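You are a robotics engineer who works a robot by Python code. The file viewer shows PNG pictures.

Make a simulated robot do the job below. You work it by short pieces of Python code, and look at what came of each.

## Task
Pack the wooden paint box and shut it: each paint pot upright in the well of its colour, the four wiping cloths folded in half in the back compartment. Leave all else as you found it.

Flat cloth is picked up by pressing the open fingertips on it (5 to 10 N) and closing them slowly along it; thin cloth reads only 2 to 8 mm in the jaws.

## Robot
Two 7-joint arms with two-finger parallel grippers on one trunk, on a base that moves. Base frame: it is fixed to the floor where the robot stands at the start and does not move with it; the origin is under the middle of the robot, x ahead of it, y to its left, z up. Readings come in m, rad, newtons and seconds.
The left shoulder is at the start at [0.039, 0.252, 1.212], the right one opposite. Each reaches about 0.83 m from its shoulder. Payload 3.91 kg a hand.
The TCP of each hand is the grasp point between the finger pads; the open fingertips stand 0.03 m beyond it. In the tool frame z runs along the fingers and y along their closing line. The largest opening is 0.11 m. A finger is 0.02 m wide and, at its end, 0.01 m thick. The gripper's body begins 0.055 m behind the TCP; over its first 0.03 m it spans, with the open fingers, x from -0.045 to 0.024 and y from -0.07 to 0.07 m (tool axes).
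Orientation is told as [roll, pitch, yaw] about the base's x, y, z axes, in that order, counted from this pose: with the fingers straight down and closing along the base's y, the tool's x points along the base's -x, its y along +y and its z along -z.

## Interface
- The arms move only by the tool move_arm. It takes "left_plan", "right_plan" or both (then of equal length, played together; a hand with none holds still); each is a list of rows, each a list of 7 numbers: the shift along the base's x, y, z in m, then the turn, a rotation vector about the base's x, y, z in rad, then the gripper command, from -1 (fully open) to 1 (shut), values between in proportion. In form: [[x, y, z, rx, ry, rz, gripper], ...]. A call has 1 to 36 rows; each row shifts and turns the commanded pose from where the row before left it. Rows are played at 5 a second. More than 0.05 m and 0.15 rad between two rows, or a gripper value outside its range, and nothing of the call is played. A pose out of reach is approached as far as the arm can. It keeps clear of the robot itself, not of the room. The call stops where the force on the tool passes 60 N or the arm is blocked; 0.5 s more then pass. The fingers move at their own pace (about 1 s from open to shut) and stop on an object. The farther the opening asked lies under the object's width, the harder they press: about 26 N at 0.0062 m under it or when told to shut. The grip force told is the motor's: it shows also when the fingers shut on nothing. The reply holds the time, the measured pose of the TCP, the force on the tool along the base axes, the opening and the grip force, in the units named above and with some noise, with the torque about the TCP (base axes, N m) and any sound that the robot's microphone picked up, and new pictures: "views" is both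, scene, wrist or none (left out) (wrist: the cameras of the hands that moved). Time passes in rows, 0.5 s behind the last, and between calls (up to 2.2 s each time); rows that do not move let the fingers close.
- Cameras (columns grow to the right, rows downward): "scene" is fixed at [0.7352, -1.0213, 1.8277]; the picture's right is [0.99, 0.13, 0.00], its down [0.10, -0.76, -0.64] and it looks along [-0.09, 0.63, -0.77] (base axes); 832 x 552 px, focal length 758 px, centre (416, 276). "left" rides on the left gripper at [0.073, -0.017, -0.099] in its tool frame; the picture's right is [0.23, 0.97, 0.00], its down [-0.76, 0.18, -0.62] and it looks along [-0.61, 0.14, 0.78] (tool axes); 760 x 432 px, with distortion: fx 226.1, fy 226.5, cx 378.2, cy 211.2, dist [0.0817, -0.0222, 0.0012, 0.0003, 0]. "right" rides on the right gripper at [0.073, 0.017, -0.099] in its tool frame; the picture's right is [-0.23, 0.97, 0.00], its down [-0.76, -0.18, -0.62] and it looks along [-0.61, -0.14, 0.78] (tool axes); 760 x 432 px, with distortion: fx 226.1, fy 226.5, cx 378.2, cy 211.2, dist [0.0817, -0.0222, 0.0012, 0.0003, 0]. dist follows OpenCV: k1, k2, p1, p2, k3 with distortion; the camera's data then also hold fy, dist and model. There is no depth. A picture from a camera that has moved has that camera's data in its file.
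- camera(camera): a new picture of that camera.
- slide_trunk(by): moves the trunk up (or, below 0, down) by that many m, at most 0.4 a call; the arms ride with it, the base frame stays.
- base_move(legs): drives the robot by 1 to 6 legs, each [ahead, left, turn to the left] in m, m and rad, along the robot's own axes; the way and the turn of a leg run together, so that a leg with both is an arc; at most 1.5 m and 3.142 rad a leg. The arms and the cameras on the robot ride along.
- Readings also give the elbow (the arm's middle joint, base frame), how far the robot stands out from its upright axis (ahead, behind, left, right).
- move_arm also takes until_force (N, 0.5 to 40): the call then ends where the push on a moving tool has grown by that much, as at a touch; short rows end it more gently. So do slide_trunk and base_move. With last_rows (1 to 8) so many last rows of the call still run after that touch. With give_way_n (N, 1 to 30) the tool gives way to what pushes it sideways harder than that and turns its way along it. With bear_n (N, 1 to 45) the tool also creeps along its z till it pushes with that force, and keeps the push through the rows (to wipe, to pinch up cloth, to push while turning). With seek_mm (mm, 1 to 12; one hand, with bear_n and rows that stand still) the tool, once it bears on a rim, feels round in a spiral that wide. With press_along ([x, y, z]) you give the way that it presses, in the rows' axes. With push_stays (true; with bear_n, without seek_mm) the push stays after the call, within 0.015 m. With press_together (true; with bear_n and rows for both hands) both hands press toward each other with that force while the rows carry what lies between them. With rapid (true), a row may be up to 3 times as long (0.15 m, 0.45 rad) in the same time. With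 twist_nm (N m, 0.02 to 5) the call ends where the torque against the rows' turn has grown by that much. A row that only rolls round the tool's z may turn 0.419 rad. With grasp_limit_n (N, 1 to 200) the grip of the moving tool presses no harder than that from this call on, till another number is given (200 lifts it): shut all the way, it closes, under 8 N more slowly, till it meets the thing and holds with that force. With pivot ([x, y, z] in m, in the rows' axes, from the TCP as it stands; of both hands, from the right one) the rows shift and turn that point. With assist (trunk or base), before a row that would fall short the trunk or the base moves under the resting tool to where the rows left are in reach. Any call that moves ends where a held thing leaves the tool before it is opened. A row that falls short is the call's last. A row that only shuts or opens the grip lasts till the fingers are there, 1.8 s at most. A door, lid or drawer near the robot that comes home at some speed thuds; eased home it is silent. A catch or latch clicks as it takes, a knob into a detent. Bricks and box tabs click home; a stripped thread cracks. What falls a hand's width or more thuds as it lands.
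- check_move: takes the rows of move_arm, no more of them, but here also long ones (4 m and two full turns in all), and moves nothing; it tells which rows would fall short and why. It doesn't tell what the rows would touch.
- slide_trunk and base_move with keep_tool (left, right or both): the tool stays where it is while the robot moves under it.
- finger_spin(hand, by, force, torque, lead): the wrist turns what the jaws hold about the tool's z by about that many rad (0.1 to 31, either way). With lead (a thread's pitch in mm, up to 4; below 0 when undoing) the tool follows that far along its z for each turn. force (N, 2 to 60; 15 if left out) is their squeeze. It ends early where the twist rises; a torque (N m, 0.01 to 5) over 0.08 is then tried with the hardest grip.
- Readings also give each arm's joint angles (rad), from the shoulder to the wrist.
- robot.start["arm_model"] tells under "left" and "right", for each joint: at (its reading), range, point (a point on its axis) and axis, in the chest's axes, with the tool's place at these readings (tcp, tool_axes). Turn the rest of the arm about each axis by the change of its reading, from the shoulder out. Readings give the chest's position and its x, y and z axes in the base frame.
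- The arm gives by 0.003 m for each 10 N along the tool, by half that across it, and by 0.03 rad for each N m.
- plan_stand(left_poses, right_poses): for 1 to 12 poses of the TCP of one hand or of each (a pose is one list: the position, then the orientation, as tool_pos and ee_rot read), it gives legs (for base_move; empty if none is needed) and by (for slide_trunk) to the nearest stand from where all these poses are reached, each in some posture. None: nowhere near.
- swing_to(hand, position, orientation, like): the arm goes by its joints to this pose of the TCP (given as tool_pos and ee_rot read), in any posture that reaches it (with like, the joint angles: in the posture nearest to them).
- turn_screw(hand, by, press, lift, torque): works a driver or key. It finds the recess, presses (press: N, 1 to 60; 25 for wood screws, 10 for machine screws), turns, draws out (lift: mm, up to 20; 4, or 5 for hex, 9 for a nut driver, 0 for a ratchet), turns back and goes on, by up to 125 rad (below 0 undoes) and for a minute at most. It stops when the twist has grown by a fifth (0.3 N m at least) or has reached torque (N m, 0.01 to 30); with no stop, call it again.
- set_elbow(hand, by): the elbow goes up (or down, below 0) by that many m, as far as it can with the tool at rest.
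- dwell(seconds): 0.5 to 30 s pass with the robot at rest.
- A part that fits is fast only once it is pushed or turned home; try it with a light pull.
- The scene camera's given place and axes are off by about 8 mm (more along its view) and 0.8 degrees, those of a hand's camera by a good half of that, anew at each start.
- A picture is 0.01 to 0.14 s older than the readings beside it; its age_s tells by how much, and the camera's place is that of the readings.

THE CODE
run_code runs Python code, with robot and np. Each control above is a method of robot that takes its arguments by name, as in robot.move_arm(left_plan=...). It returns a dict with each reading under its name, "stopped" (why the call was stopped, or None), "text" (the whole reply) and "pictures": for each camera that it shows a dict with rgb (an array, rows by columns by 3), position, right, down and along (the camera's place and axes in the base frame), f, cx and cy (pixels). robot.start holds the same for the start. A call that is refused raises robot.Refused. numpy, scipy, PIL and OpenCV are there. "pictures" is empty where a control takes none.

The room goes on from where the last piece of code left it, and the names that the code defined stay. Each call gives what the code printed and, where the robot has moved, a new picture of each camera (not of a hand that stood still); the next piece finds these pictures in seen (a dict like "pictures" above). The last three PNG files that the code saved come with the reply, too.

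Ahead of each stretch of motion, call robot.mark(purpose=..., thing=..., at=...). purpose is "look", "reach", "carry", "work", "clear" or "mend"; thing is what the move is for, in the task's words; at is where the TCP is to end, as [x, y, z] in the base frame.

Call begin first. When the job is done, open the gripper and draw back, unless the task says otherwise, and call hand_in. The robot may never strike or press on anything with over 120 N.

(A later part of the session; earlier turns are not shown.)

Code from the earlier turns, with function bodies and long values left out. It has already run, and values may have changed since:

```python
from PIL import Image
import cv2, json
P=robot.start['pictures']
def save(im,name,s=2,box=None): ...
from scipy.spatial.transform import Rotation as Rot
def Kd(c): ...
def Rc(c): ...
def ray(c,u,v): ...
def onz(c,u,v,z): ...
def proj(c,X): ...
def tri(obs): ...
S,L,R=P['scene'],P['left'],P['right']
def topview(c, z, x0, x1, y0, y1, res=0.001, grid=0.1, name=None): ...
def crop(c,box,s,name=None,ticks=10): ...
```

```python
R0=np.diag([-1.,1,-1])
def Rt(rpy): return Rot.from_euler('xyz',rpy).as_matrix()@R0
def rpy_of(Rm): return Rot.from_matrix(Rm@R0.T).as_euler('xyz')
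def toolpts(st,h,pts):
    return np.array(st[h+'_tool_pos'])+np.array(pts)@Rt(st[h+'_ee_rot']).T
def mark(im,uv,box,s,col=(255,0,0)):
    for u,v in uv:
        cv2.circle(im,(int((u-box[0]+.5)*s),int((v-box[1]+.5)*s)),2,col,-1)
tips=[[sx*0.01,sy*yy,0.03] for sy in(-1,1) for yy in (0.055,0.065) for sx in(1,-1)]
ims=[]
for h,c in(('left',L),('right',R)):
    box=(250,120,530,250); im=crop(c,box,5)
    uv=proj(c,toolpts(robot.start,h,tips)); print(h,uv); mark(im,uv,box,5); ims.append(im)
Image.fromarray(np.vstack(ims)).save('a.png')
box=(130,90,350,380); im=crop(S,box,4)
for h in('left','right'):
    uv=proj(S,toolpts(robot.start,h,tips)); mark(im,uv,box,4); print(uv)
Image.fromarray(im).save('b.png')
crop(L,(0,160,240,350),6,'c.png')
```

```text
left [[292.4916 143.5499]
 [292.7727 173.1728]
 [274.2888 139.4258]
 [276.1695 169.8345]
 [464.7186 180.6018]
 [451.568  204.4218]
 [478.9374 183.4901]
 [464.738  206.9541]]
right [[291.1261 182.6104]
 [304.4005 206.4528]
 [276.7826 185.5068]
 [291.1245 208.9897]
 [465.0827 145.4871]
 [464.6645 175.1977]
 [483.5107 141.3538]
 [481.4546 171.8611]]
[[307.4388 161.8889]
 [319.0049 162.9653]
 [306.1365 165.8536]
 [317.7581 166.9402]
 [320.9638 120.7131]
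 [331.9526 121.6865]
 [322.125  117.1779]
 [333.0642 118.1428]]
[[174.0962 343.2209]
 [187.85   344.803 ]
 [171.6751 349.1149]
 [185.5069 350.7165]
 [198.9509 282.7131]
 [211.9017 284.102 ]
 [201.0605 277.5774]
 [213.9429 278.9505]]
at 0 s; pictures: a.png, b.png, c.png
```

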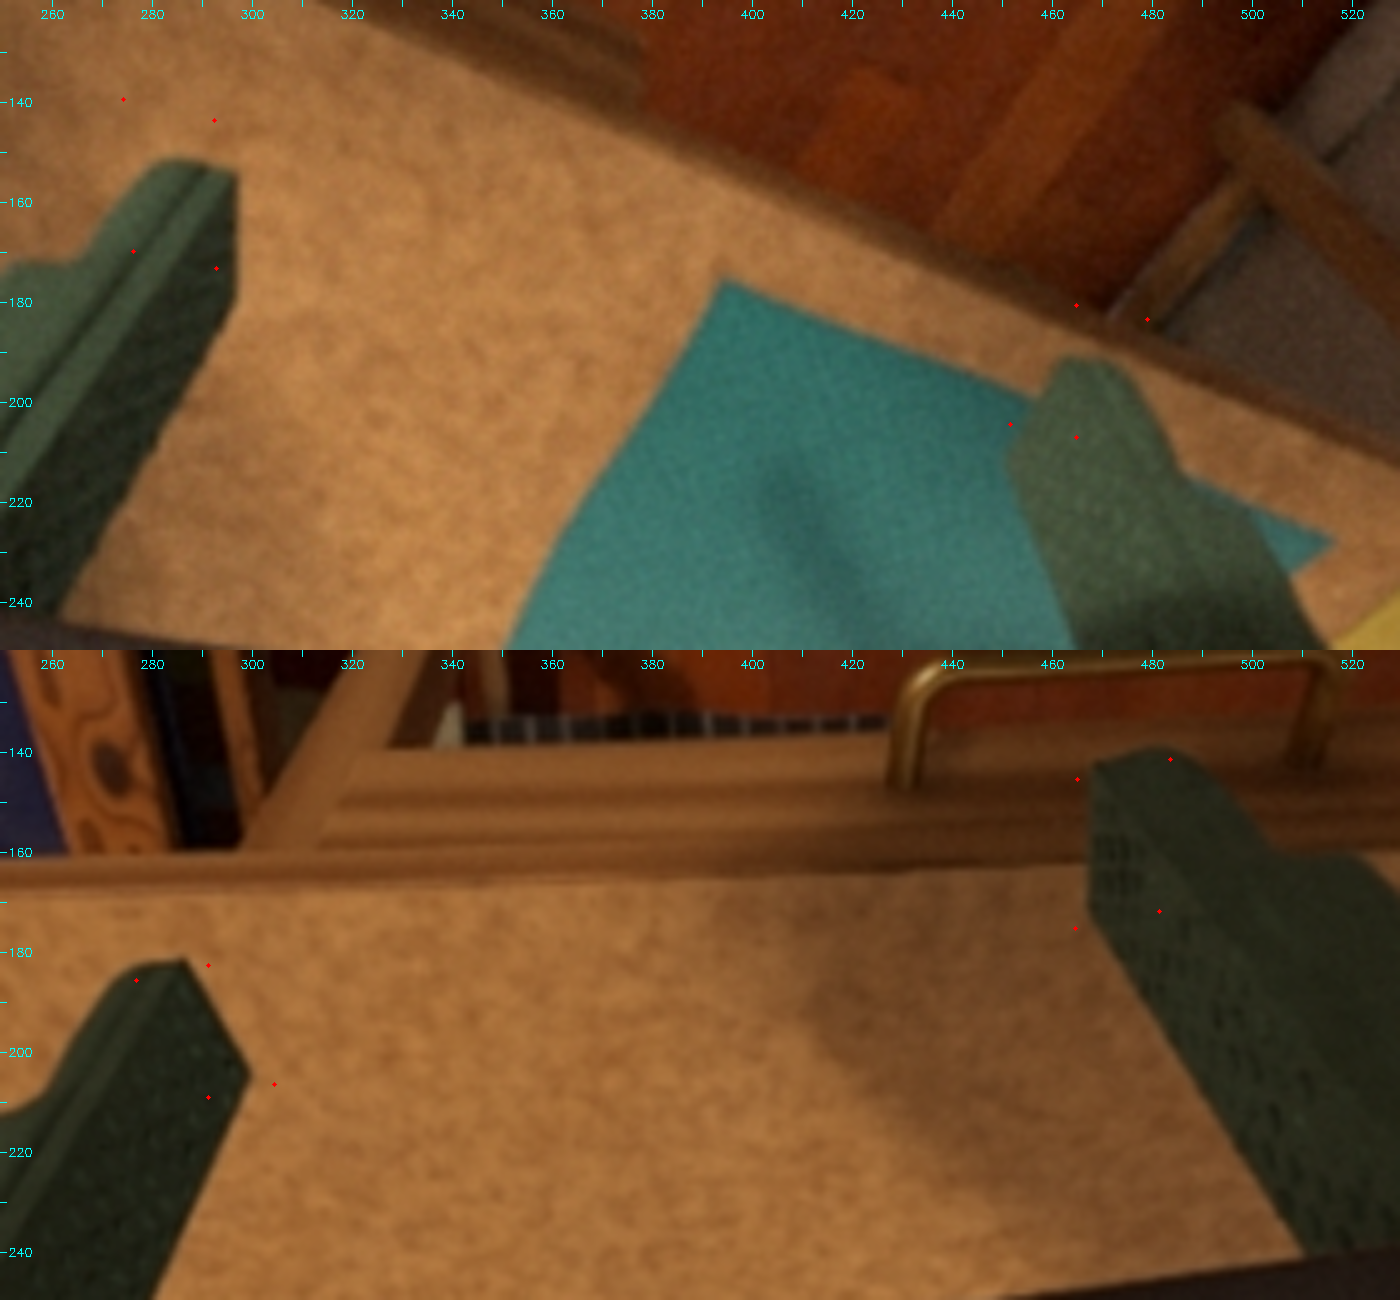

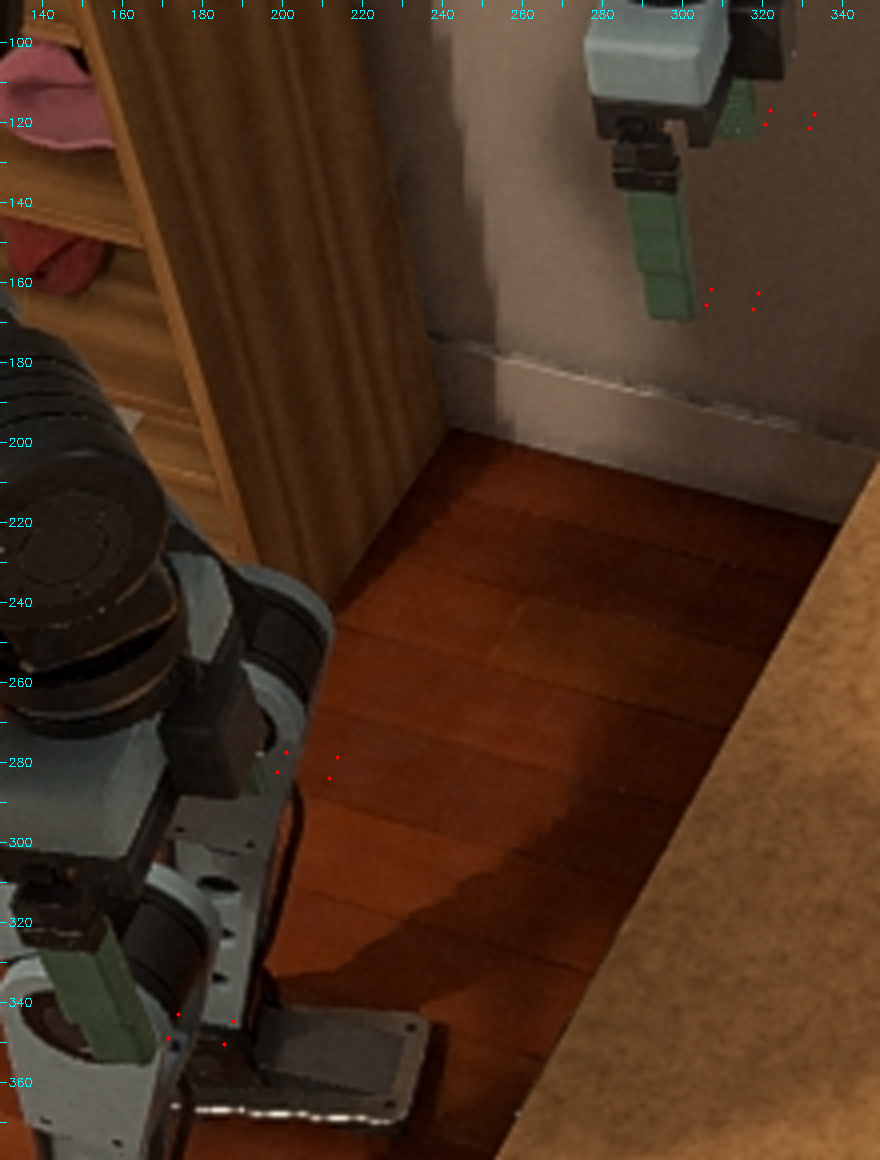

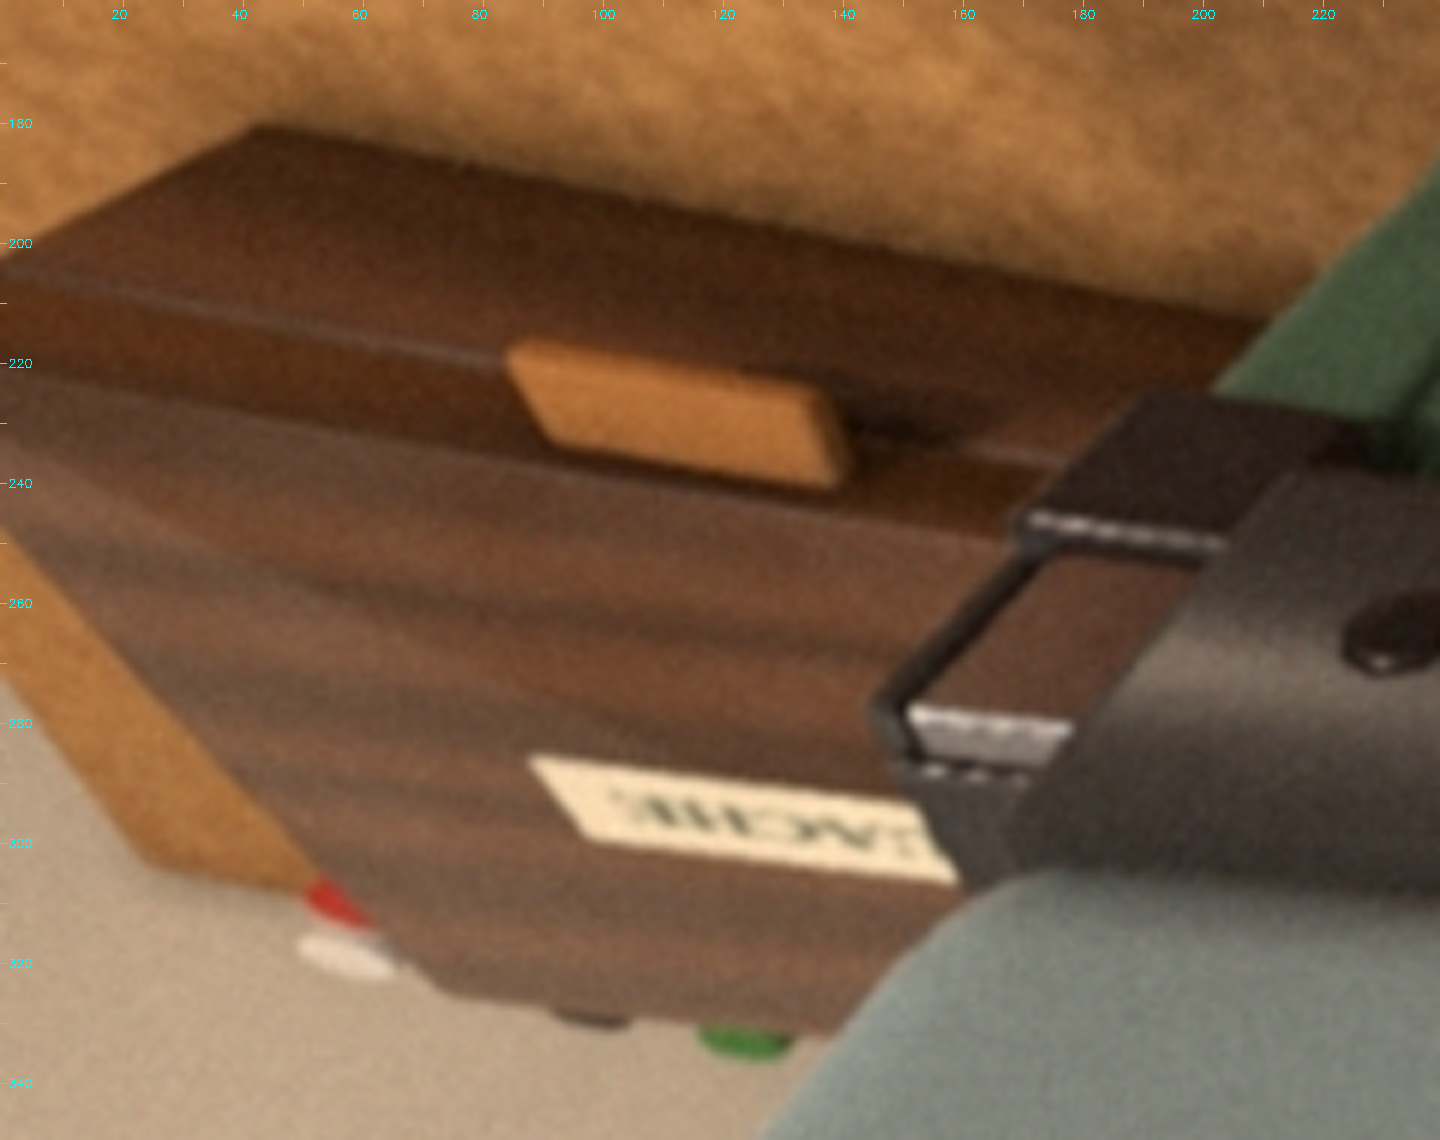

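```python
from scipy.optimize import least_squares
from scipy.sparse import lil_matrix
PICS={}   # id -> dict(cam name, pic, state)
def addpic(pid,name,pic,st): PICS[pid]=dict(name=name,pic=pic,st={k:v for k,v in st.items() if k!='pictures'})
addpic('S0','scene',S,robot.start);addpic('L0','left',L,robot.start);addpic('R0','right',R,robot.start)
CORR={'scene':np.zeros(6),'left':np.zeros(6),'right':np.zeros(6)}
def fix(c,name,corr=None,nu=None):
    k=CORR[name] if corr is None else corr
    Rm=Rc(c); U,_,Vt=np.linalg.svd(Rm); Rm=U@Vt
    p=np.array(c['position'])+Rm@k[3:6]; Rm=Rm@Rot.from_rotvec(k[:3]).as_matrix()
    if nu is not None:
        p=p+nu[3:]; Rm=Rot.from_rotvec(nu[:3]).as_matrix()@Rm
    o=dict(c); o.update(position=p,right=Rm[:,0],down=Rm[:,1],along=Rm[:,2]); return o
OBS=[] # (pid, point, u, v, sigma)
TOOLOBS=[] # (pid, hand, toolpoint, u, v, sigma)
DESK=set()
def ob(pt,sig=0.7,desk=False,**kw):
    for pid,(u,v) in kw.items(): OBS.append((pid,pt,u,v,sig))
    if desk: DESK.add(pt)
for tp,uv in zip([(.01,-.055),(-.01,-.055),(.01,.055),(-.01,.055)],[(297,154),(296.7,180),(461,190.7),(450.5,212)]): TOOLOBS.append(('L0','left',[*tp,.03],*uv,0.8))
for tp,uv in zip([(.01,-.055),(-.01,-.055),(.01,.055),(-.01,.055)],[(286.8,181.3),(299.8,204.5),(467.8,142.2),(467,171)]): TOOLOBS.append(('R0','right',[*tp,.03],*uv,0.8))
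TOOLOBS+= [('S0','left',[.01,-.064,.03],291.3,169.3,2),('S0','left',[-.01,-.064,.03],302.5,170,2),('S0','left',[-.01,.055,.03],318.6,124.3,2),
           ('S0','right',[.01,-.064,.03],152.5,354.5,2.5),('S0','right',[-.01,-.064,.03],166.5,355.5,2.5)]
ob('tc_fr',1,True,S0=(178.5,521),R0=(228.7,169.5))
ob('tc_fl',1,True,S0=(446,30),L0=(679,278))
ob('teal_fr',1,True,S0=(364.5,206.7),L0=(394.5,175),R0=(710,171))
ob('teal_fl',1,True,S0=(407,129.5),L0=(516.7,227.7))
ob('yel_fr',1,True,S0=(412.5,117),L0=(537,233))
ob('yel_fl',1,True,S0=(446,55.5),L0=(630,273.5))
ob('box_bfr',1,True,S0=(396.5,458.5),L0=(43,180.3))
ob('tab_r',0.8,S0=(395.25,357.5),L0=(83.5,219))
ob('tab_l',0.8,S0=(401.25,328.25),L0=(134.5,226.5))
ob('lab_fr',0.7,S0=(490.5,393),L0=(87.3,285.3))
ob('lab_br',0.7,S0=(518.25,397.75),L0=(97,299.3))
ob('box_tbr',1,S0=(603.25,464),L0=(73,325))
ZT=0.78; ZT_SIG=1.0; ZT_PRIOR=0.78; PTS={}; NU={}
def BA(verbose=True):
    global ZT
    pts=sorted({o[1] for o in OBS}); pids=[p for p in PICS if PICS[p]['name']!='scene' and any(o[0]==p for o in OBS)]
    ix={p:19+6*len(pids)+3*i for i,p in enumerate(pts)}; ip={p:19+6*i for i,p in enumerate(pids)}
    x0=np.zeros(19+6*len(pids)+3*len(pts)); names=['scene','left','right']
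    for i,n in enumerate(names): x0[6*i:6*i+6]=CORR[n]
    x0[18]=ZT
    for p in pts:
        oo=[(fix(PICS[o[0]]['pic'],PICS[o[0]]['name']),o[2],o[3]) for o in OBS if o[1]==p]
        x0[ix[p]:ix[p]+3]=PTS[p] if p in PTS else (onz(*oo[0],ZT) if p in DESK else tri(oo)[0])
    bypid={pid:[o for o in OBS if o[0]==pid] for pid in PICS}
    def res(x,det=False):
        r=[];D=[]
        for i,n in enumerate(names):
            s=(0.010,0.007) if n=='scene' else (0.006,0.004)
            r+=list(x[6*i:6*i+3]/s[0])+list(x[6*i+3:6*i+6]/s[1])
        r.append((x[18]-ZT_PRIOR)/ZT_SIG)
        for p in pids: r+=list(x[ip[p]:ip[p]+3]/0.004)+list(x[ip[p]+3:ip[p]+6]/0.002)
        for p in pts:
            if p in DESK: r.append((x[ix[p]+2]-x[18])/0.001)
        for pid,oo in bypid.items():
            n=PICS[pid]['name'];k=x[6*names.index(n):][:6]
            if oo:
                c=fix(PICS[pid]['pic'],n,k,x[ip[pid]:ip[pid]+6] if pid in ip else None)
                e=proj(c,[x[ix[o[1]]:ix[o[1]]+3] for o in oo])-np.array([o[2:4] for o in oo])
                r+=list((e/np.array([o[4] for o in oo])[:,None]).ravel())
                if det: D+=[(pid,o[1],ee) for o,ee in zip(oo,e)]
            to=[o for o in TOOLOBS if o[0]==pid]
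            if to:
                c=fix(PICS[pid]['pic'],n,k)
                e=proj(c,[toolpts(PICS[pid]['st'],o[1],o[2]) for o in to])-np.array([o[3:5] for o in to])
                r+=list((e/np.array([o[5] for o in to])[:,None]).ravel())
                if det: D+=[(pid,str(o[2]),ee) for o,ee in zip(to,e)]
        return D if det else np.array(r)
    sol=least_squares(res,x0,loss='soft_l1',f_scale=2,x_scale=0.01,max_nfev=30); x=sol.x
    for i,n in enumerate(names): CORR[n]=x[6*i:6*i+6].copy()
    ZT=x[18]
    for p in pts: PTS[p]=x[ix[p]:ix[p]+3].copy()
    for p in pids: NU[p]=x[ip[p]:ip[p]+6].copy()
    print('cost',sol.cost,'ZT',ZT); print(CORR)
    if verbose:
        for d in res(x,True):
            if np.abs(d[2]).max()>1.2: print(d)
        for p in pts:
            if not p.startswith('_'): print(p,PTS[p])
        print(NU)
BA()
def C(pid): return fix(PICS[pid]['pic'],PICS[pid]['name'],nu=NU.get(pid))
```

```text
cost 17.540092959705802 ZT 0.7758839962775477
{'scene': array([ 0.0069,  0.0128, -0.0003,  0.008 ,  0.0013,  0.0069]), 'left': array([-0.0005, -0.0043, -0.0091,  0.0005, -0.005 , -0.0056]), 'right': array([ 0.0005,  0.0014, -0.0021,  0.0006,  0.0008,  0.0054])}
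('S0', '[-0.01, 0.055, 0.03]', array([-1.2465,  1.0328]))
('L0', '[-0.01, -0.055, 0.03]', array([-0.0176,  1.2751]))
('R0', '[-0.01, 0.055, 0.03]', array([-0.1452,  1.8134]))
box_bfr [ 0.6591 -0.504   0.776 ]
box_tbr [ 0.9464 -0.5185  0.8629]
lab_br [ 0.8272 -0.4294  0.8644]
lab_fr [ 0.7865 -0.4266  0.8638]
tab_l [ 0.6403 -0.3208  0.8534]
tab_r [ 0.6394 -0.3765  0.8539]
tc_fl [0.6152 0.6493 0.7759]
tc_fr [ 0.3669 -0.6392  0.7758]
teal_fl [0.5713 0.2576 0.7759]
teal_fr [0.5204 0.0129 0.776 ]
yel_fl [0.6266 0.5436 0.776 ]
yel_fr [0.576  0.3009 0.7757]
{'L0': array([-0.0014, -0.002 , -0.0014,  0.0007, -0.0002,  0.0004]), 'R0': array([-0.0011,  0.0015,  0.0026, -0.0009,  0.0001, -0.0003])}
at 0 s; pictures: none, as the robot has not moved
```

```python
Sc=C('S0')
for z in (0.860,0.863):
    cs=[onz(Sc,*p,z) for p in [(431.25,267),(607.75,292.5),(603.25,464),(396,429.5)]]
    print(z,np.array(cs),[round(np.linalg.norm(cs[i]-cs[(i+1)%4]),4) for i in range(4)],[round(np.degrees(np.arctan2(*(cs[(i+1)%4]-cs[i])[[1,0]])),2) for i in range(4)])
print('bottom',onz(Sc,396.5,458.5,ZT),onz(Sc,592.75,492.5,ZT))
for z in (0.835,0.84,0.845): print('seam',onz(Sc,396,440.25,z),onz(Sc,600.75,473.25,z))
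pots_px={'yellow':(1164,811),'orange':(1295,853),'blue':(1023,879),'green':(1262,967),'purple':(1071,1051),'black':(1225,1090),'red':(1032,1196)}
for k,(a,b) in pots_px.items():
    u,v=380+a/4-.5,250+b/4-.5
    print(k,onz(Sc,u,v,0.82),'dia',np.linalg.norm(onz(Sc,u-11,v,0.82)-onz(Sc,u+11,v,0.82)))
print('tray',onz(Sc,622.5,434.5,0.79),onz(Sc,604,551,0.79),onz(Sc,707,551,0.79))
print('back edge',onz(Sc,742.5,295,ZT),onz(Sc,727,550,ZT))
print('purple',onz(Sc,508,242,ZT),onz(Sc,641,276,ZT),'teal',onz(Sc,488,238,ZT))
for z in (1.2,1.3,1.4,1.5,1.6): print('shelf',z,onz(Sc,452,221,z),onz(Sc,831,313,z),onz(Sc,536,0,z+.02))
topview(Sc,ZT,0.2,1.3,-0.9,0.8,0.0012,name='a.png')
topview(C('R0'),ZT,0.2,1.3,-0.9,0.8,0.0012,name='b.png')
```

```text
0.86 [[ 0.673  -0.1939  0.86  ]
 [ 0.9644 -0.2095  0.86  ]
 [ 0.9477 -0.5162  0.86  ]
 [ 0.6581 -0.5015  0.86  ]] [np.float64(0.2918), np.float64(0.3072), np.float64(0.29), np.float64(0.3079)] [np.float64(-3.05), np.float64(-93.11), np.float64(177.09), np.float64(87.22)]
0.863 [[ 0.6732 -0.1965  0.863 ]
 [ 0.9637 -0.212   0.863 ]
 [ 0.9471 -0.5178  0.863 ]
 [ 0.6583 -0.5031  0.863 ]] [np.float64(0.2908), np.float64(0.3062), np.float64(0.2891), np.float64(0.3069)] [np.float64(-3.05), np.float64(-93.11), np.float64(177.09), np.float64(87.22)]
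bottom [ 0.6584 -0.5042  0.7759] [ 0.9491 -0.5198  0.7759]
seam [ 0.6583 -0.5051  0.835 ] [ 0.9491 -0.5178  0.835 ]
seam [ 0.6588 -0.5077  0.84  ] [ 0.9481 -0.5203  0.84  ]
seam [ 0.6592 -0.5103  0.845 ] [ 0.947  -0.5228  0.845 ]
yellow [ 1.0536 -0.4639  0.82  ] dia 0.03196341629241869
orange [ 1.0989 -0.4745  0.82  ] dia 0.031683655300928884
blue [ 1.0013 -0.4975  0.82  ] dia 0.031433602092788254
green [ 1.0824 -0.5201  0.82  ] dia 0.030864279633723974
purple [ 1.014  -0.5598  0.82  ] dia 0.030252503421683244
black [ 1.0651 -0.5669  0.82  ] dia 0.03002617444560385
red [ 0.9977 -0.6122  0.82  ] dia 0.029308157939441477
tray [ 0.9931 -0.427   0.79  ] [ 0.9597 -0.6095  0.79  ] [ 1.0996 -0.5911  0.79  ]
back edge [ 1.2209 -0.1124  0.7759] [ 1.1322 -0.5802  0.7759]
purple [ 0.8023 -0.0413  0.7759] [ 1.0448 -0.092   0.7759] teal [ 0.7645 -0.0362  0.7759]
shelf 1.2 [ 0.7132 -0.4131  1.2   ] [ 1.1146 -0.4913  1.2   ] [0.7943 0.0409 1.22  ]
shelf 1.3 [ 0.7179 -0.5103  1.3   ] [ 1.0547 -0.5759  1.3   ] [ 0.7857 -0.1349  1.32  ]
shelf 1.4 [ 0.7227 -0.6074  1.4   ] [ 0.9949 -0.6604  1.4   ] [ 0.7771 -0.3108  1.42  ]
shelf 1.5 [ 0.7274 -0.7045  1.5   ] [ 0.9351 -0.745   1.5   ] [ 0.7685 -0.4866  1.52  ]
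shelf 1.6 [ 0.7321 -0.8017  1.6   ] [ 0.8752 -0.8295  1.6   ] [ 0.76   -0.6625  1.62  ]
at 0 s; pictures: a.png, b.png
```

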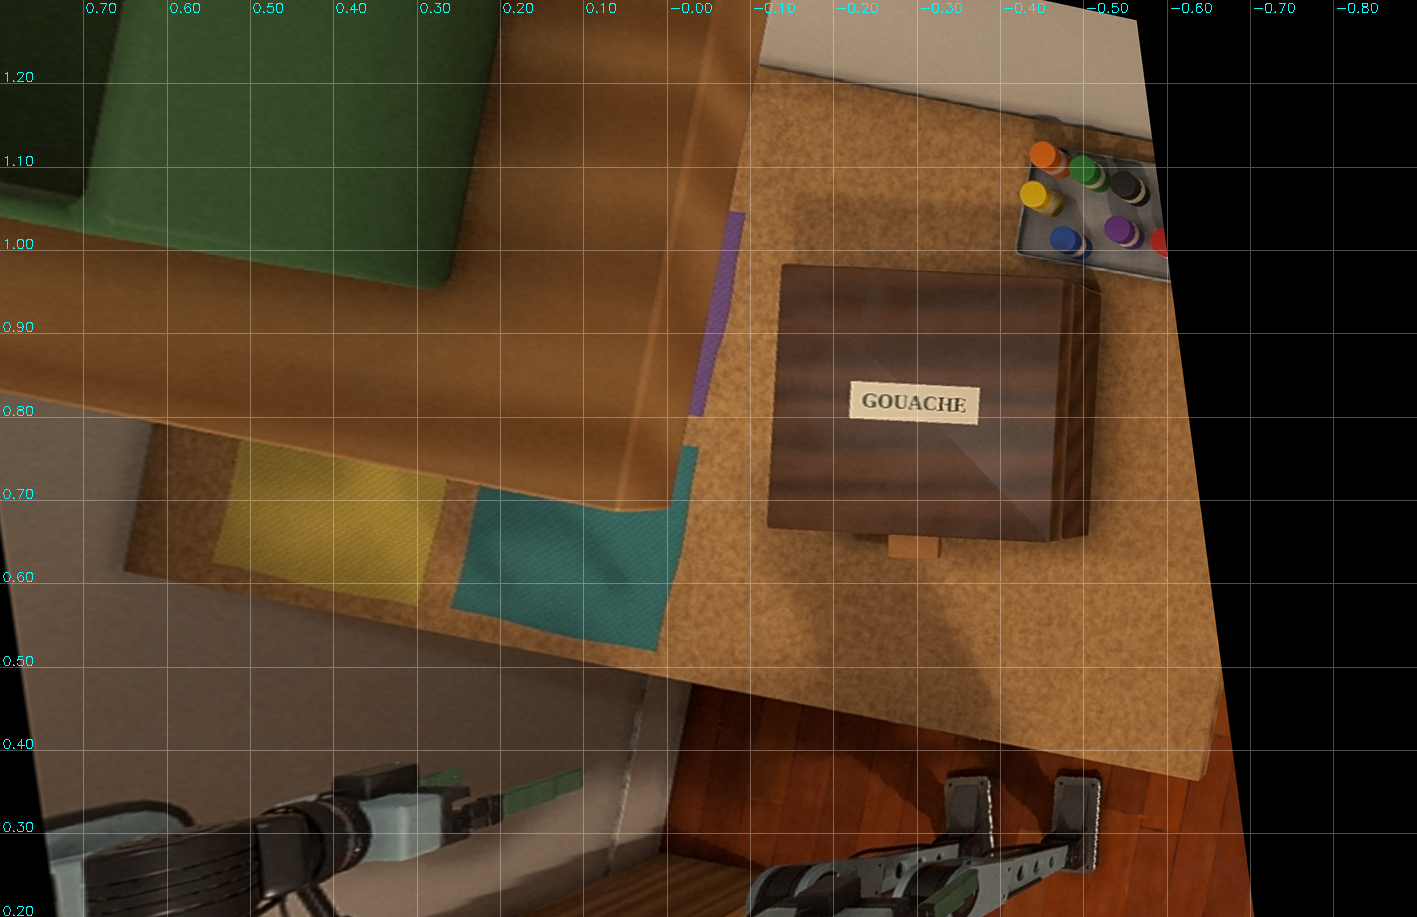

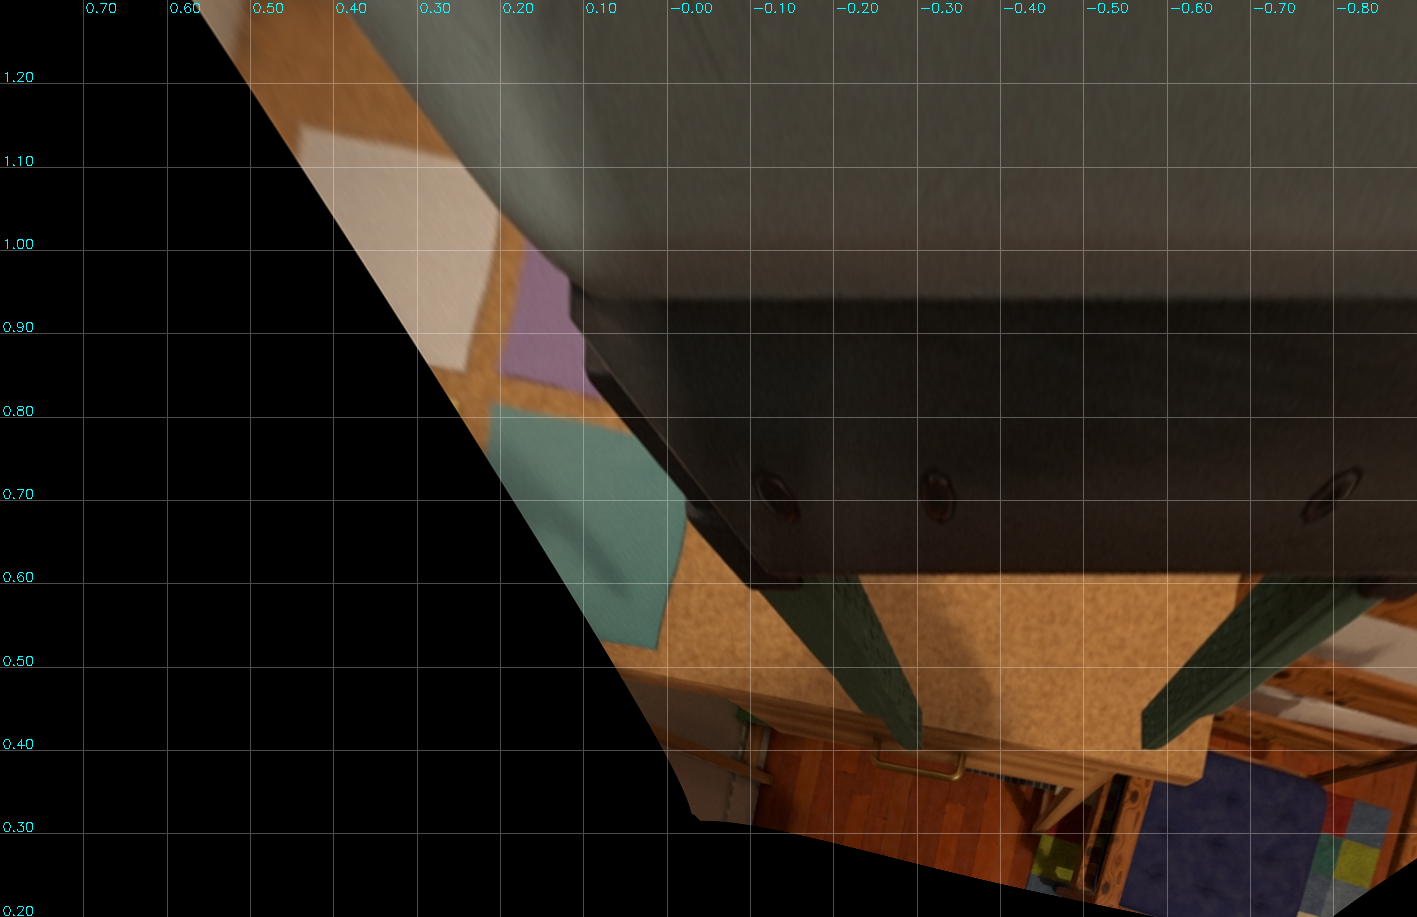

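```python
TH=np.arctan2(-(0.6152-0.3669),(0.6493+0.6392)); print('desk yaw',TH,np.degrees(TH))
U=np.array([np.cos(TH),np.sin(TH),0]);V=np.array([-np.sin(TH),np.cos(TH),0]);Z=np.array([0,0,1.])
def uv_(p): return np.array([np.dot(p[:2],U[:2]),np.dot(p[:2],V[:2])])
def W(u,v,z): return u*U+v*V+z*Z
for k in PTS: print(k,uv_(PTS[k]))
POT={}
for k,(a,b) in pots_px.items():
    POT[k]=onz(Sc,380+a/4-.5,250+b/4-.5,0.82); print(k,uv_(POT[k]))
print('white',onz(C('L0'),57,318.7,0.82),'green',onz(C('L0'),123.5,332.5,0.82), 'desk back right',onz(C('L0'),24,304,ZT))
def ps(l=None,r=None):
    kw={}
    if l is not None: kw['left_poses']=[list(map(float,p)) for p in l]
    if r is not None: kw['right_poses']=[list(map(float,p)) for p in r]
    o=robot.plan_stand(**kw)
    return o['legs'],o['by']
for u in (1.0,1.1,1.2,1.3,1.4,1.5):
    for pit in (0,-0.5):
        lg,by=ps(r=[[*W(u,-0.26,0.82),0,pit,TH]]); print(u,pit,lg,by, uv_(np.array(lg[0][:2])) if lg else None)
```

```text
desk yaw -0.19037110433521717 -10.907460819652593
box_bfr [ 0.7425 -0.3702]
box_tbr [ 1.0274 -0.3301]
lab_br [ 0.8935 -0.2651]
lab_fr [ 0.853 -0.27 ]
tab_l [ 0.6894 -0.1939]
tab_r [ 0.6991 -0.2487]
tc_fl [0.4812 0.754 ]
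tc_fr [ 0.4812 -0.5583]
teal_fl [0.5123 0.361 ]
teal_fr [0.5086 0.1112]
yel_fl [0.5124 0.6523]
yel_fr [0.5087 0.4045]
yellow [ 1.1223 -0.2562]
orange [ 1.1688 -0.258 ]
blue [ 1.0774 -0.2991]
green [ 1.1613 -0.3059]
purple [ 1.1016 -0.3578]
black [ 1.1531 -0.3551]
red [ 1.0955 -0.4123]
white [ 1.0293 -0.6255  0.82  ] green [ 1.0687 -0.5095  0.82  ] desk back right [ 1.0806 -0.7626  0.7759]
1.0 0 [[0.375, -0.075, 0.0]] -0.1 [ 0.3824 -0.0027]
1.0 -0.5 [[0.3, -0.075, 0.0]] -0.1 [ 0.3088 -0.0169]
1.1 0 [[0.375, -0.075, 0.0], [0.0, 0.0, 0.262]] -0.1 [ 0.3824 -0.0027]
1.1 -0.5 [[0.375, -0.15, 0.0]] -0.1 [ 0.3966 -0.0763]
1.2 0 None None None
1.2 -0.5 [[0.375, -0.075, 0.0], [0.0, 0.0, 0.262]] -0.1 [ 0.3824 -0.0027]
1.3 0 None None None
1.3 -0.5 None None None
1.4 0 None None None
1.4 -0.5 None None None
1.5 0 None None None
1.5 -0.5 None None None
at 0 s; pictures: scene
```

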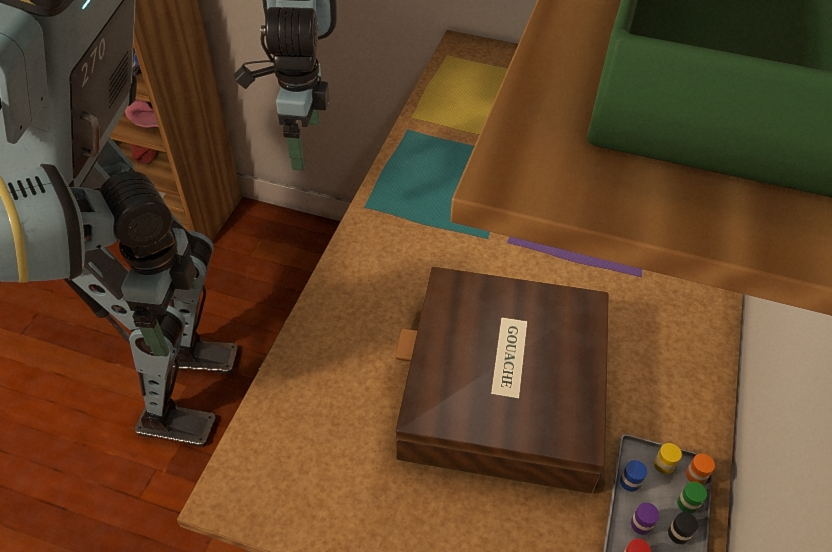

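```python
import time
t=time.time()
print('behind',ps(r=[[-1.2,-0.6,0.82,0,0,3.0]]), ps(r=[[0.0,-1.5,0.9,0,0,-1.57]]),time.time()-t)
for v in (-0.45,-0.26,0.1,0.4):
  for u,pit in ((1.13,0),(1.17,0),(1.17,-0.3),(1.22,-0.5),(1.25,-0.8),(1.3,-1.2)):
    lg,by=ps(r=[[*W(u,v,0.82),0,pit,TH]]); print(v,u,pit,lg,by, uv_(np.array(lg[0][:2])) if lg else None)
print(time.time()-t)
```

```text
behind ([[-0.825, -0.15, 0.0]], 0.0) ([[-0.15, -0.75, 0.0]], -0.1) 0.7967910766601562
-0.45 1.13 0 [[0.3, -0.225, 0.0], [0.0, 0.0, 0.524]] -0.1 [ 0.3372 -0.1642]
-0.45 1.17 0 None None None
-0.45 1.17 -0.3 [[0.375, -0.225, 0.0]] -0.1 [ 0.4108 -0.15  ]
-0.45 1.22 -0.5 [[0.3, -0.225, 0.0], [0.0, 0.0, 0.524]] -0.1 [ 0.3372 -0.1642]
-0.45 1.25 -0.8 [[0.375, -0.225, 0.0]] -0.1 [ 0.4108 -0.15  ]
-0.45 1.3 -1.2 None None None
-0.26 1.13 0 [[0.375, -0.075, 0.0], [0.0, 0.0, 0.262]] -0.1 [ 0.3824 -0.0027]
-0.26 1.17 0 None None None
-0.26 1.17 -0.3 [[0.375, -0.075, 0.0], [0.0, 0.0, 0.262]] -0.1 [ 0.3824 -0.0027]
-0.26 1.22 -0.5 [[0.375, -0.075, 0.0], [0.0, 0.0, 0.262]] -0.1 [ 0.3824 -0.0027]
-0.26 1.25 -0.8 [[0.375, -0.075, 0.0], [0.0, 0.0, 0.262]] -0.1 [ 0.3824 -0.0027]
-0.26 1.3 -1.2 [[0.375, -0.075, 0.0], [0.0, 0.0, 0.262]] -0.1 [ 0.3824 -0.0027]
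0.1 1.13 0 [[0.3, 0.0, 0.0], [0.0, 0.0, 1.047]] -0.1 [0.2946 0.0568]
0.1 1.17 0 None None None
0.1 1.17 -0.3 [[0.3, 0.0, 0.0], [0.0, 0.0, 1.047]] -0.1 [0.2946 0.0568]
0.1 1.22 -0.5 [[0.3, 0.0, 0.0], [0.0, 0.0, 1.047]] -0.1 [0.2946 0.0568]
0.1 1.25 -0.8 [[0.375, 0.15, 0.0], [0.0, 0.0, 0.262]] -0.2 [0.3398 0.2182]
0.1 1.3 -1.2 [[0.3, 0.075, 0.0], [0.0, 0.0, 1.047]] -0.2 [0.2804 0.1304]
0.4 1.13 0 None None None
0.4 1.17 0 None None None
0.4 1.17 -0.3 [[0.375, 0.3, 0.0], [0.0, 0.0, 0.524]] -0.2 [0.3115 0.3655]
0.4 1.22 -0.5 None None None
0.4 1.25 -0.8 [[0.375, 0.3, 0.0], [0.0, 0.0, 0.524]] -0.2 [0.3115 0.3655]
0.4 1.3 -1.2 [[0.3, 0.225, 0.0], [0.0, 0.0, 1.047]] -0.3 [0.252  0.2777]
13.403841018676758
at 0 s; pictures: scene
```

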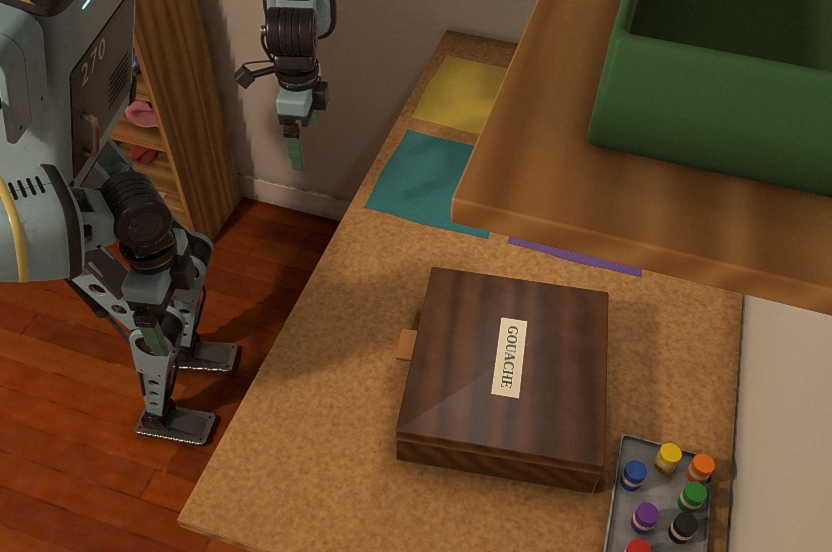

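```python
ST={k:v for k,v in robot.start.items() if k!='pictures'}
LASTP={}
def upd(o,show=True):
    global ST
    ST.update({k:v for k,v in o.items() if k!='pictures'})
    if o.get('pictures'): LASTP.update(o['pictures'])
    if show: brief(o)
    return o
def brief(o):
    print('t',o.get('time'),'stopped',o.get('stopped'))
    for h in('left','right'):
        print(' ',h,o.get(h+'_tool_pos'),o.get(h+'_ee_rot'),'F',o.get(h+'_force'),'open',o.get(h+'_opening'),o.get(h+'_grasp_force'),'q',o.get(h+'_joint angles'),'el',o.get(h+'_elbow'))
    known=('time','left_','right_','trunk travel','robot x','stands out','chest')
    ex=[l for l in o['text'].split('\n') if not l.startswith(known)]
    if ex: print('  ',ex)
robot.mark(purpose='reach',thing='paint pots',at=[1.0,-0.5,0.92])
o=upd(robot.slide_trunk(by=-0.1,keep_tool='both'))
print(o['text'])
```

```text
t 3.0 stopped None
  left [0.4323, -0.0313, 0.9894] [0.0, 0.005, 0.003] F [0.0, 0.3, 0.3] open 0.11 0.1 q [2.025, 0.12, -1.278, 1.705, -1.588, 1.861, -1.564] el [0.4039, 0.2629, 1.0921]
  right [0.3281, -0.4132, 0.9791] [0.002, -0.007, -0.005] F [0.2, 0.1, -0.1] open 0.11 0.1 q [0.791, 1.993, -0.269, 2.325, -1.25, 1.314, -2.539] el [0.063, -0.559, 1.2359]
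time: 3.0
left_tool_pos: [0.4323, -0.0313, 0.9894]
left_ee_rot: [0.0, 0.005, 0.003]
left_force: [0.0, 0.3, 0.3]
left_moment: [-0.03, 0.01, 0.0]
left_opening: 0.11
left_grasp_force: 0.1
left_joint angles: [2.025, 0.12, -1.278, 1.705, -1.588, 1.861, -1.564]
left_elbow: [0.4039, 0.2629, 1.0921]
right_tool_pos: [0.3281, -0.4132, 0.9791]
right_ee_rot: [0.002, -0.007, -0.005]
right_force: [0.2, 0.1, -0.1]
right_moment: [-0.02, 0.02, 0.0]
right_opening: 0.11
right_grasp_force: 0.1
right_joint angles: [0.791, 1.993, -0.269, 2.325, -1.25, 1.314, -2.539]
right_elbow: [0.063, -0.559, 1.2359]
trunk travel left (down, up): [-0.367, 0.147]
robot x, y, heading: [-0.0009, -0.0017, 0.003]
stands out: [0.49, 0.3, 0.32, 0.64]
chest position: [0.0528, 0.0, 1.1141]
chest axes: [[0.8706, 0.0, -0.4919], [0.0, 1.0, 0.0], [0.4919, 0.0, 0.8706]]
at 3 s; pictures: scene
```

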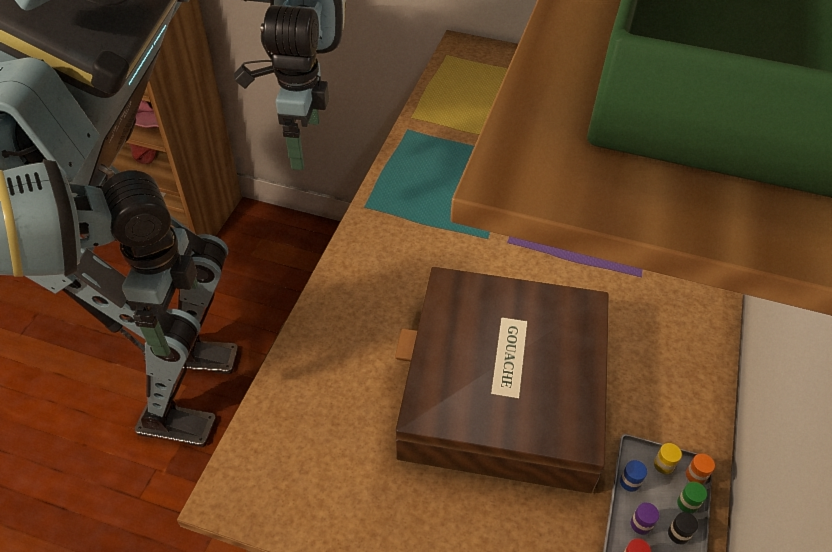

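```python
Rr=C('R0')
for z in (0.45,0.62,0.7):
    print(z,'arm',uv_(onz(Rr,247,0,z)),uv_(onz(Rr,285,158,z)),'seat',uv_(onz(Rr,15,15,z)),uv_(onz(Rr,125,183,z)))
# pot height from verticality
for k,top,bot in [('yellow',(1164,811),(1142,856)),('blue',(1023,879),(1006,925)),('purple',(1071,1051),(1049,1096))]:
    b=onz(Sc,380+bot[0]/4-.5,250+bot[1]/4-.5,ZT+0.003)
    best=min((np.linalg.norm(onz(Sc,380+top[0]/4-.5,250+top[1]/4-.5,z)[:2]-b[:2]),z) for z in np.arange(0.79,0.85,0.001)); print(k,b,best)
AM=robot.start['arm_model']
def fk_chest(h,q,full=False):
    m=AM[h]; Rm=np.eye(3); t=np.zeros(3); J=[]
    for i in range(7):
        a=np.array(m['axis'][i]);a=a/np.linalg.norm(a);p=np.array(m['point'][i])
        J.append((Rm@p+t,Rm@a))
        Ri=Rot.from_rotvec(a*(q[i]-m['at'][i])).as_matrix()
        t=Rm@(p-Ri@p)+t; Rm=Rm@Ri
    T=np.array(m['tool_axes']).T
    return (Rm@np.array(m['tcp'])+t, Rm@T, J)
def chest_of(st): return np.array(st['chest position']),np.array(st['chest axes']).T
CH0=chest_of(ST)
def chest_at(x,y,hd,ch=None):
    Rz=Rot.from_euler('z',hd).as_matrix(); ch=ch or CH0
    return np.array([x,y,0])+Rz@ch[0],Rz@ch[1]
def fk(h,q,ch):
    p,Rm,J=fk_chest(h,q); return ch[0]+ch[1]@p,ch[1]@Rm,[(ch[0]+ch[1]@a,ch[1]@b) for a,b in J]
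for h in('left','right'):
    p,Rm,J=fk(h,ST[h+'_joint angles'],CH0); print(h,p,rpy_of(Rm),np.array([j[0] for j in J]))
print(robot.check_move.__doc__)
o=robot.check_move(right_plan=[[0.35,0.1,-0.1,0,-0.4,0,-1]]); print(o)
```

```text
0.45 arm [ 0.2889 -0.5941] [ 0.616  -0.6222] seat [ 0.2869 -1.0768] [ 0.6871 -1.1183]
0.62 arm [ 0.2995 -0.5247] [ 0.5373 -0.5452] seat [ 0.2981 -0.8756] [ 0.589  -0.9057]
0.7 arm [ 0.3045 -0.4921] [ 0.5003 -0.5089] seat [ 0.3033 -0.7809] [ 0.5428 -0.8057]
yellow [ 1.0566 -0.461   0.7789] (np.float64(0.0011974313375100946), np.float64(0.8140000000000001))
blue [ 1.0047 -0.4955  0.7789] (np.float64(0.002096628555494953), np.float64(0.8140000000000001))
purple [ 1.0163 -0.5588  0.7789] (np.float64(0.0014542013142524238), np.float64(0.8160000000000001))
left [ 0.4323 -0.0314  0.9903] [-0.0004  0.0051  0.003 ] [[ 0.0702  0.182   1.1043]
 [ 0.0702  0.252   1.1043]
 [ 0.1692  0.2639  1.0983]
 [ 0.4039  0.2633  1.0929]
 [ 0.4338  0.1688  1.1204]
 [ 0.4333 -0.0312  1.1803]
 [ 0.433  -0.0313  1.1253]]
right [ 0.328  -0.4133  0.9794] [ 0.0016 -0.0067 -0.0042] [[ 0.0702 -0.182   1.1043]
 [ 0.0702 -0.252   1.1043]
 [ 0.0591 -0.3431  1.1436]
 [ 0.0628 -0.5589  1.2363]
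 [ 0.1595 -0.5274  1.2212]
 [ 0.3268 -0.4135  1.1694]
 [ 0.327  -0.4134  1.1144]]
None
{'stopped': None, 'text': 'every row is in reach', 'every row is in reach': '', 'pictures': {}}
at 3 s; pictures: scene
```

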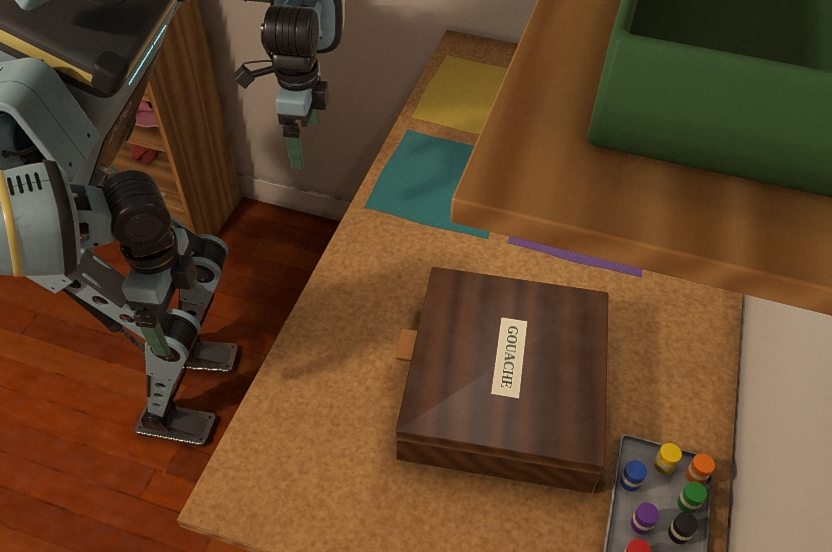

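```python
from scipy.spatial.transform import Slerp
def G(w): return float(np.clip(1-2*w/0.11,-1,1))
GRIP={'left':-1.0,'right':-1.0}
def RY(yaw,tilt=0.0):
    "fingers down, leaning forward by tilt along azimuth yaw; closing line level"
    return Rt([0,-tilt,yaw])
def cur(h): return np.array(ST[h+'_tool_pos'],float),Rt(ST[h+'_ee_rot'])
def dense(start,wps,blend=0.04,vl=0.04,va=0.12):
    "start=(p,R,g); wps=[(p,R,g[,speed])...]; returns dense samples with rounded corners and cumulative cost in rows"
    pts=[start]+[w[:3] for w in wps]; sp=[(w[3] if len(w)>3 else vl) for w in wps]
    P_=[np.array(p[0],float) for p in pts]; n=len(P_)
    seg=[np.linalg.norm(P_[i+1]-P_[i]) for i in range(n-1)]
    S_=np.linspace(0,n-1,200*(n-1)+1)
    pos=np.array([np.interp(S_,range(n),[p[k] for p in P_]) for k in range(3)]).T
    for i in range(1,n-1):
        b=blend[i-1] if isinstance(blend,(list,tuple)) else blend
        if min(seg[i-1],seg[i])<1e-6 or b<=0: continue
        d=min(b,0.5*seg[i-1],0.5*seg[i]); f0=d/seg[i-1]; f1=d/seg[i]
        A=P_[i]+(P_[i-1]-P_[i])*f0; B=P_[i]+(P_[i+1]-P_[i])*f1
        m=(S_>i-f0)&(S_<i+f1); s=S_[m]; t=np.where(s<i,0.5*(s-(i-f0))/f0,0.5+0.5*(s-i)/f1)[:,None]
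        pos[m]=(1-t)**2*A+2*t*(1-t)*P_[i]+t**2*B
    rot=Slerp(range(n),Rot.from_matrix([p[1] for p in pts]))(S_)
    g=np.interp(S_,range(n),[p[2] for p in pts])
    v=np.array(sp)[np.minimum(S_[:-1].astype(int),n-2)]
    dl=np.linalg.norm(np.diff(pos,axis=0),axis=1); da=(rot[1:]*rot[:-1].inv()).magnitude()
    cost=np.maximum(np.maximum(dl/v,da/va),np.abs(np.diff(g))/0.35)
    return S_,pos,rot,g,cost
def timing(cost,ease=(1.5,1.5),n=None):
    c=np.r_[0,np.cumsum(cost+1e-9)]; T=c[-1]+0.5*(ease[0]+ease[1])
    n=n or max(2,int(np.ceil(T)))
    tt=np.linspace(0,n,50*n+1); v=np.ones_like(tt)
    if ease[0]>0: v=np.minimum(v,tt/ease[0])
    if ease[1]>0: v=np.minimum(v,(n-tt)/ease[1])
    s=np.r_[0,np.cumsum(0.5*(v[1:]+v[:-1]))]; s=s/s[-1]*c[-1]
    return np.interp(s[::50],c,np.arange(len(c)))
def sample(D,idx):
    S_,pos,rot,g,_=D; k=np.arange(len(S_))
    p=np.array([np.interp(idx,k,pos[:,j]) for j in range(3)]).T
    r=Slerp(k,rot)(np.clip(idx,0,k[-1])); gg=np.interp(idx,k,g)
    rows=np.c_[np.diff(p,axis=0),(r[1:]*r[:-1].inv()).as_rotvec(),np.clip(gg[1:],-1,1)]
    return rows,p,r
def plans(left=None,right=None,sync=False,ease=(1.5,1.5),starts=None,**kw):
    D={}
    for h,w in(('left',left),('right',right)):
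        if w is not None: D[h]=dense(starts[h] if starts and h in starts else (*cur(h),GRIP[h]),w,**kw)
    if sync and len(D)==2:
        idx=timing(np.maximum(D['left'][4],D['right'][4]),ease); I={h:idx for h in D}
    else:
        n=max(len(timing(D[h][4],ease))-1 for h in D); I={h:timing(D[h][4],ease,n) for h in D}
    return {h:sample(D[h],I[h])[0] for h in D}
def play(pl,views='none',hold=0,show=True,**kw):
    pl={h:np.array(r,float) for h,r in pl.items()}
    if hold: pl={h:np.vstack([r]+[[0]*6+[r[-1,6]]]*hold) for h,r in pl.items()}
    n=len(next(iter(pl.values())))
    assert n<=36,n
    o=robot.move_arm(views=views,**{h+'_plan':r.tolist() for h,r in pl.items()},**kw)
    for h,r in pl.items(): GRIP[h]=float(r[-1,6])
    return upd(o,show)
def go(left=None,right=None,views='none',hold=0,call={},show=True,**kw):
    return play(plans(left,right,**kw),views,hold,show,**call)
def base_now(): return np.array(ST['robot x, y, heading'],float)
def chk(left=None,right=None,base=None):
    "check world waypoints (p,R) as if the base stood at base"
    b0=base_now(); b=b0 if base is None else np.array(base,float)
    Rz=Rot.from_euler('z',b0[2]-b[2]).as_matrix()
    kw={}
    for h,w in(('left',left),('right',right)):
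        if w is None: continue
        p,Rm=cur(h); rows=[]
        for x in w:
            q=Rz@(np.array(x[0])-[b[0],b[1],0])+[b0[0],b0[1],0]; Q=Rz@x[1]
            rows.append([*(q-p),*Rot.from_matrix(Q@Rm.T).as_rotvec(),x[2] if len(x)>2 else GRIP[h]]); p,Rm=q,Q
        kw[h+'_plan']=np.array(rows).tolist()
    return robot.check_move(**kw)['text']
ZP=0.815
for k,(a,b) in pots_px.items(): POT[k]=onz(Sc,380+a/4-.5,250+b/4-.5,ZP)
POT['white']=W(1.15,-0.415,ZP)
def clear(k,yaw,others,w=0.044):
    y=np.array([-np.sin(yaw),np.cos(yaw)]);x=np.array([np.cos(yaw),np.sin(yaw)]);m=1
    for o in others:
        if o==k: continue
        d=POT[o][:2]-POT[k][:2]; a,b=abs(d@x),abs(d@y)
        m=min(m,np.hypot(max(a-0.011,0),max(b-(w/2+0.011),w/2-b,0))-0.0155)
    return round(m,4)
rem=list(POT)
for k in ['blue','yellow','orange','green','purple','black','red','white']:
    print(k,POT[k],[(round(y,1),float(clear(k,y,rem))) for y in (-0.6,-0.4,-0.2,0,0.2,0.4)]); rem.remove(k)
BA_=(0.345,-0.24,0.0)
for k,y in [('blue',0),('yellow',0),('orange',0.1),('green',0.1),('black',-0.1),('white',-0.2)]:
    for tl in (0.3,0.4):
        Rg=RY(y,tl); p=POT[k]-[0,0,0.016]-Rg[:,2]*0.03
        print(k,tl,chk(right=[([0.845,-0.52,0.93],RY(0,0.35),0.2),(p+[0,0,0.05],Rg,0.2),(p,Rg,0.2)],left=[([0.68,-0.2,0.96],RY(0),-0.5)]*3,base=BA_))
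```

```text
blue [ 1.0026 -0.495   0.815 ] [(-0.6, 0.0124), (-0.4, 0.015), (-0.2, 0.0138), (0, 0.0141), (0.2, 0.0153), (0.4, 0.0141)]
yellow [ 1.0551 -0.4612  0.815 ] [(-0.6, 0.0175), (-0.4, 0.0223), (-0.2, 0.0176), (0, 0.0141), (0.2, 0.0133), (0.4, 0.0113)]
orange [ 1.1006 -0.4718  0.815 ] [(-0.6, -0.0013), (-0.4, 0.0002), (-0.2, -0.0003), (0, -0.0015), (0.2, 0.0012), (0.4, 0.0068)]
green [ 1.0841 -0.5176  0.815 ] [(-0.6, 0.0001), (-0.4, 0.0015), (-0.2, 0.001), (0, -0.0001), (0.2, 0.0026), (0.4, 0.0081)]
purple [ 1.0153 -0.5575  0.815 ] [(-0.6, 0.0049), (-0.4, 0.0064), (-0.2, 0.0063), (0, 0.0049), (0.2, 0.0063), (0.4, 0.0107)]
black [ 1.0667 -0.5646  0.815 ] [(-0.6, 0.0123), (-0.4, 0.0135), (-0.2, 0.014), (0, 0.0124), (0.2, 0.013), (0.4, 0.0164)]
red [ 0.999  -0.6101  0.815 ] [(-0.6, 0.025), (-0.4, 0.0298), (-0.2, 0.0306), (0, 0.0258), (0.2, 0.0212), (0.4, 0.0153)]
white [ 1.0507 -0.6251  0.815 ] [(-0.6, 1.0), (-0.4, 1.0), (-0.2, 1.0), (0, 1.0), (0.2, 1.0), (0.4, 1.0)]
blue 0.3 every row is in reach
blue 0.4 every row is in reach
yellow 0.3 every row is in reach
yellow 0.4 every row is in reach
orange 0.3 every row is in reach
orange 0.4 every row is in reach
green 0.3 every row is in reach
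green 0.4 every row is in reach
black 0.3 every row is in reach
black 0.4 every row is in reach
white 0.3 every row is in reach
white 0.4 every row is in reach
at 3 s; pictures: scene
```

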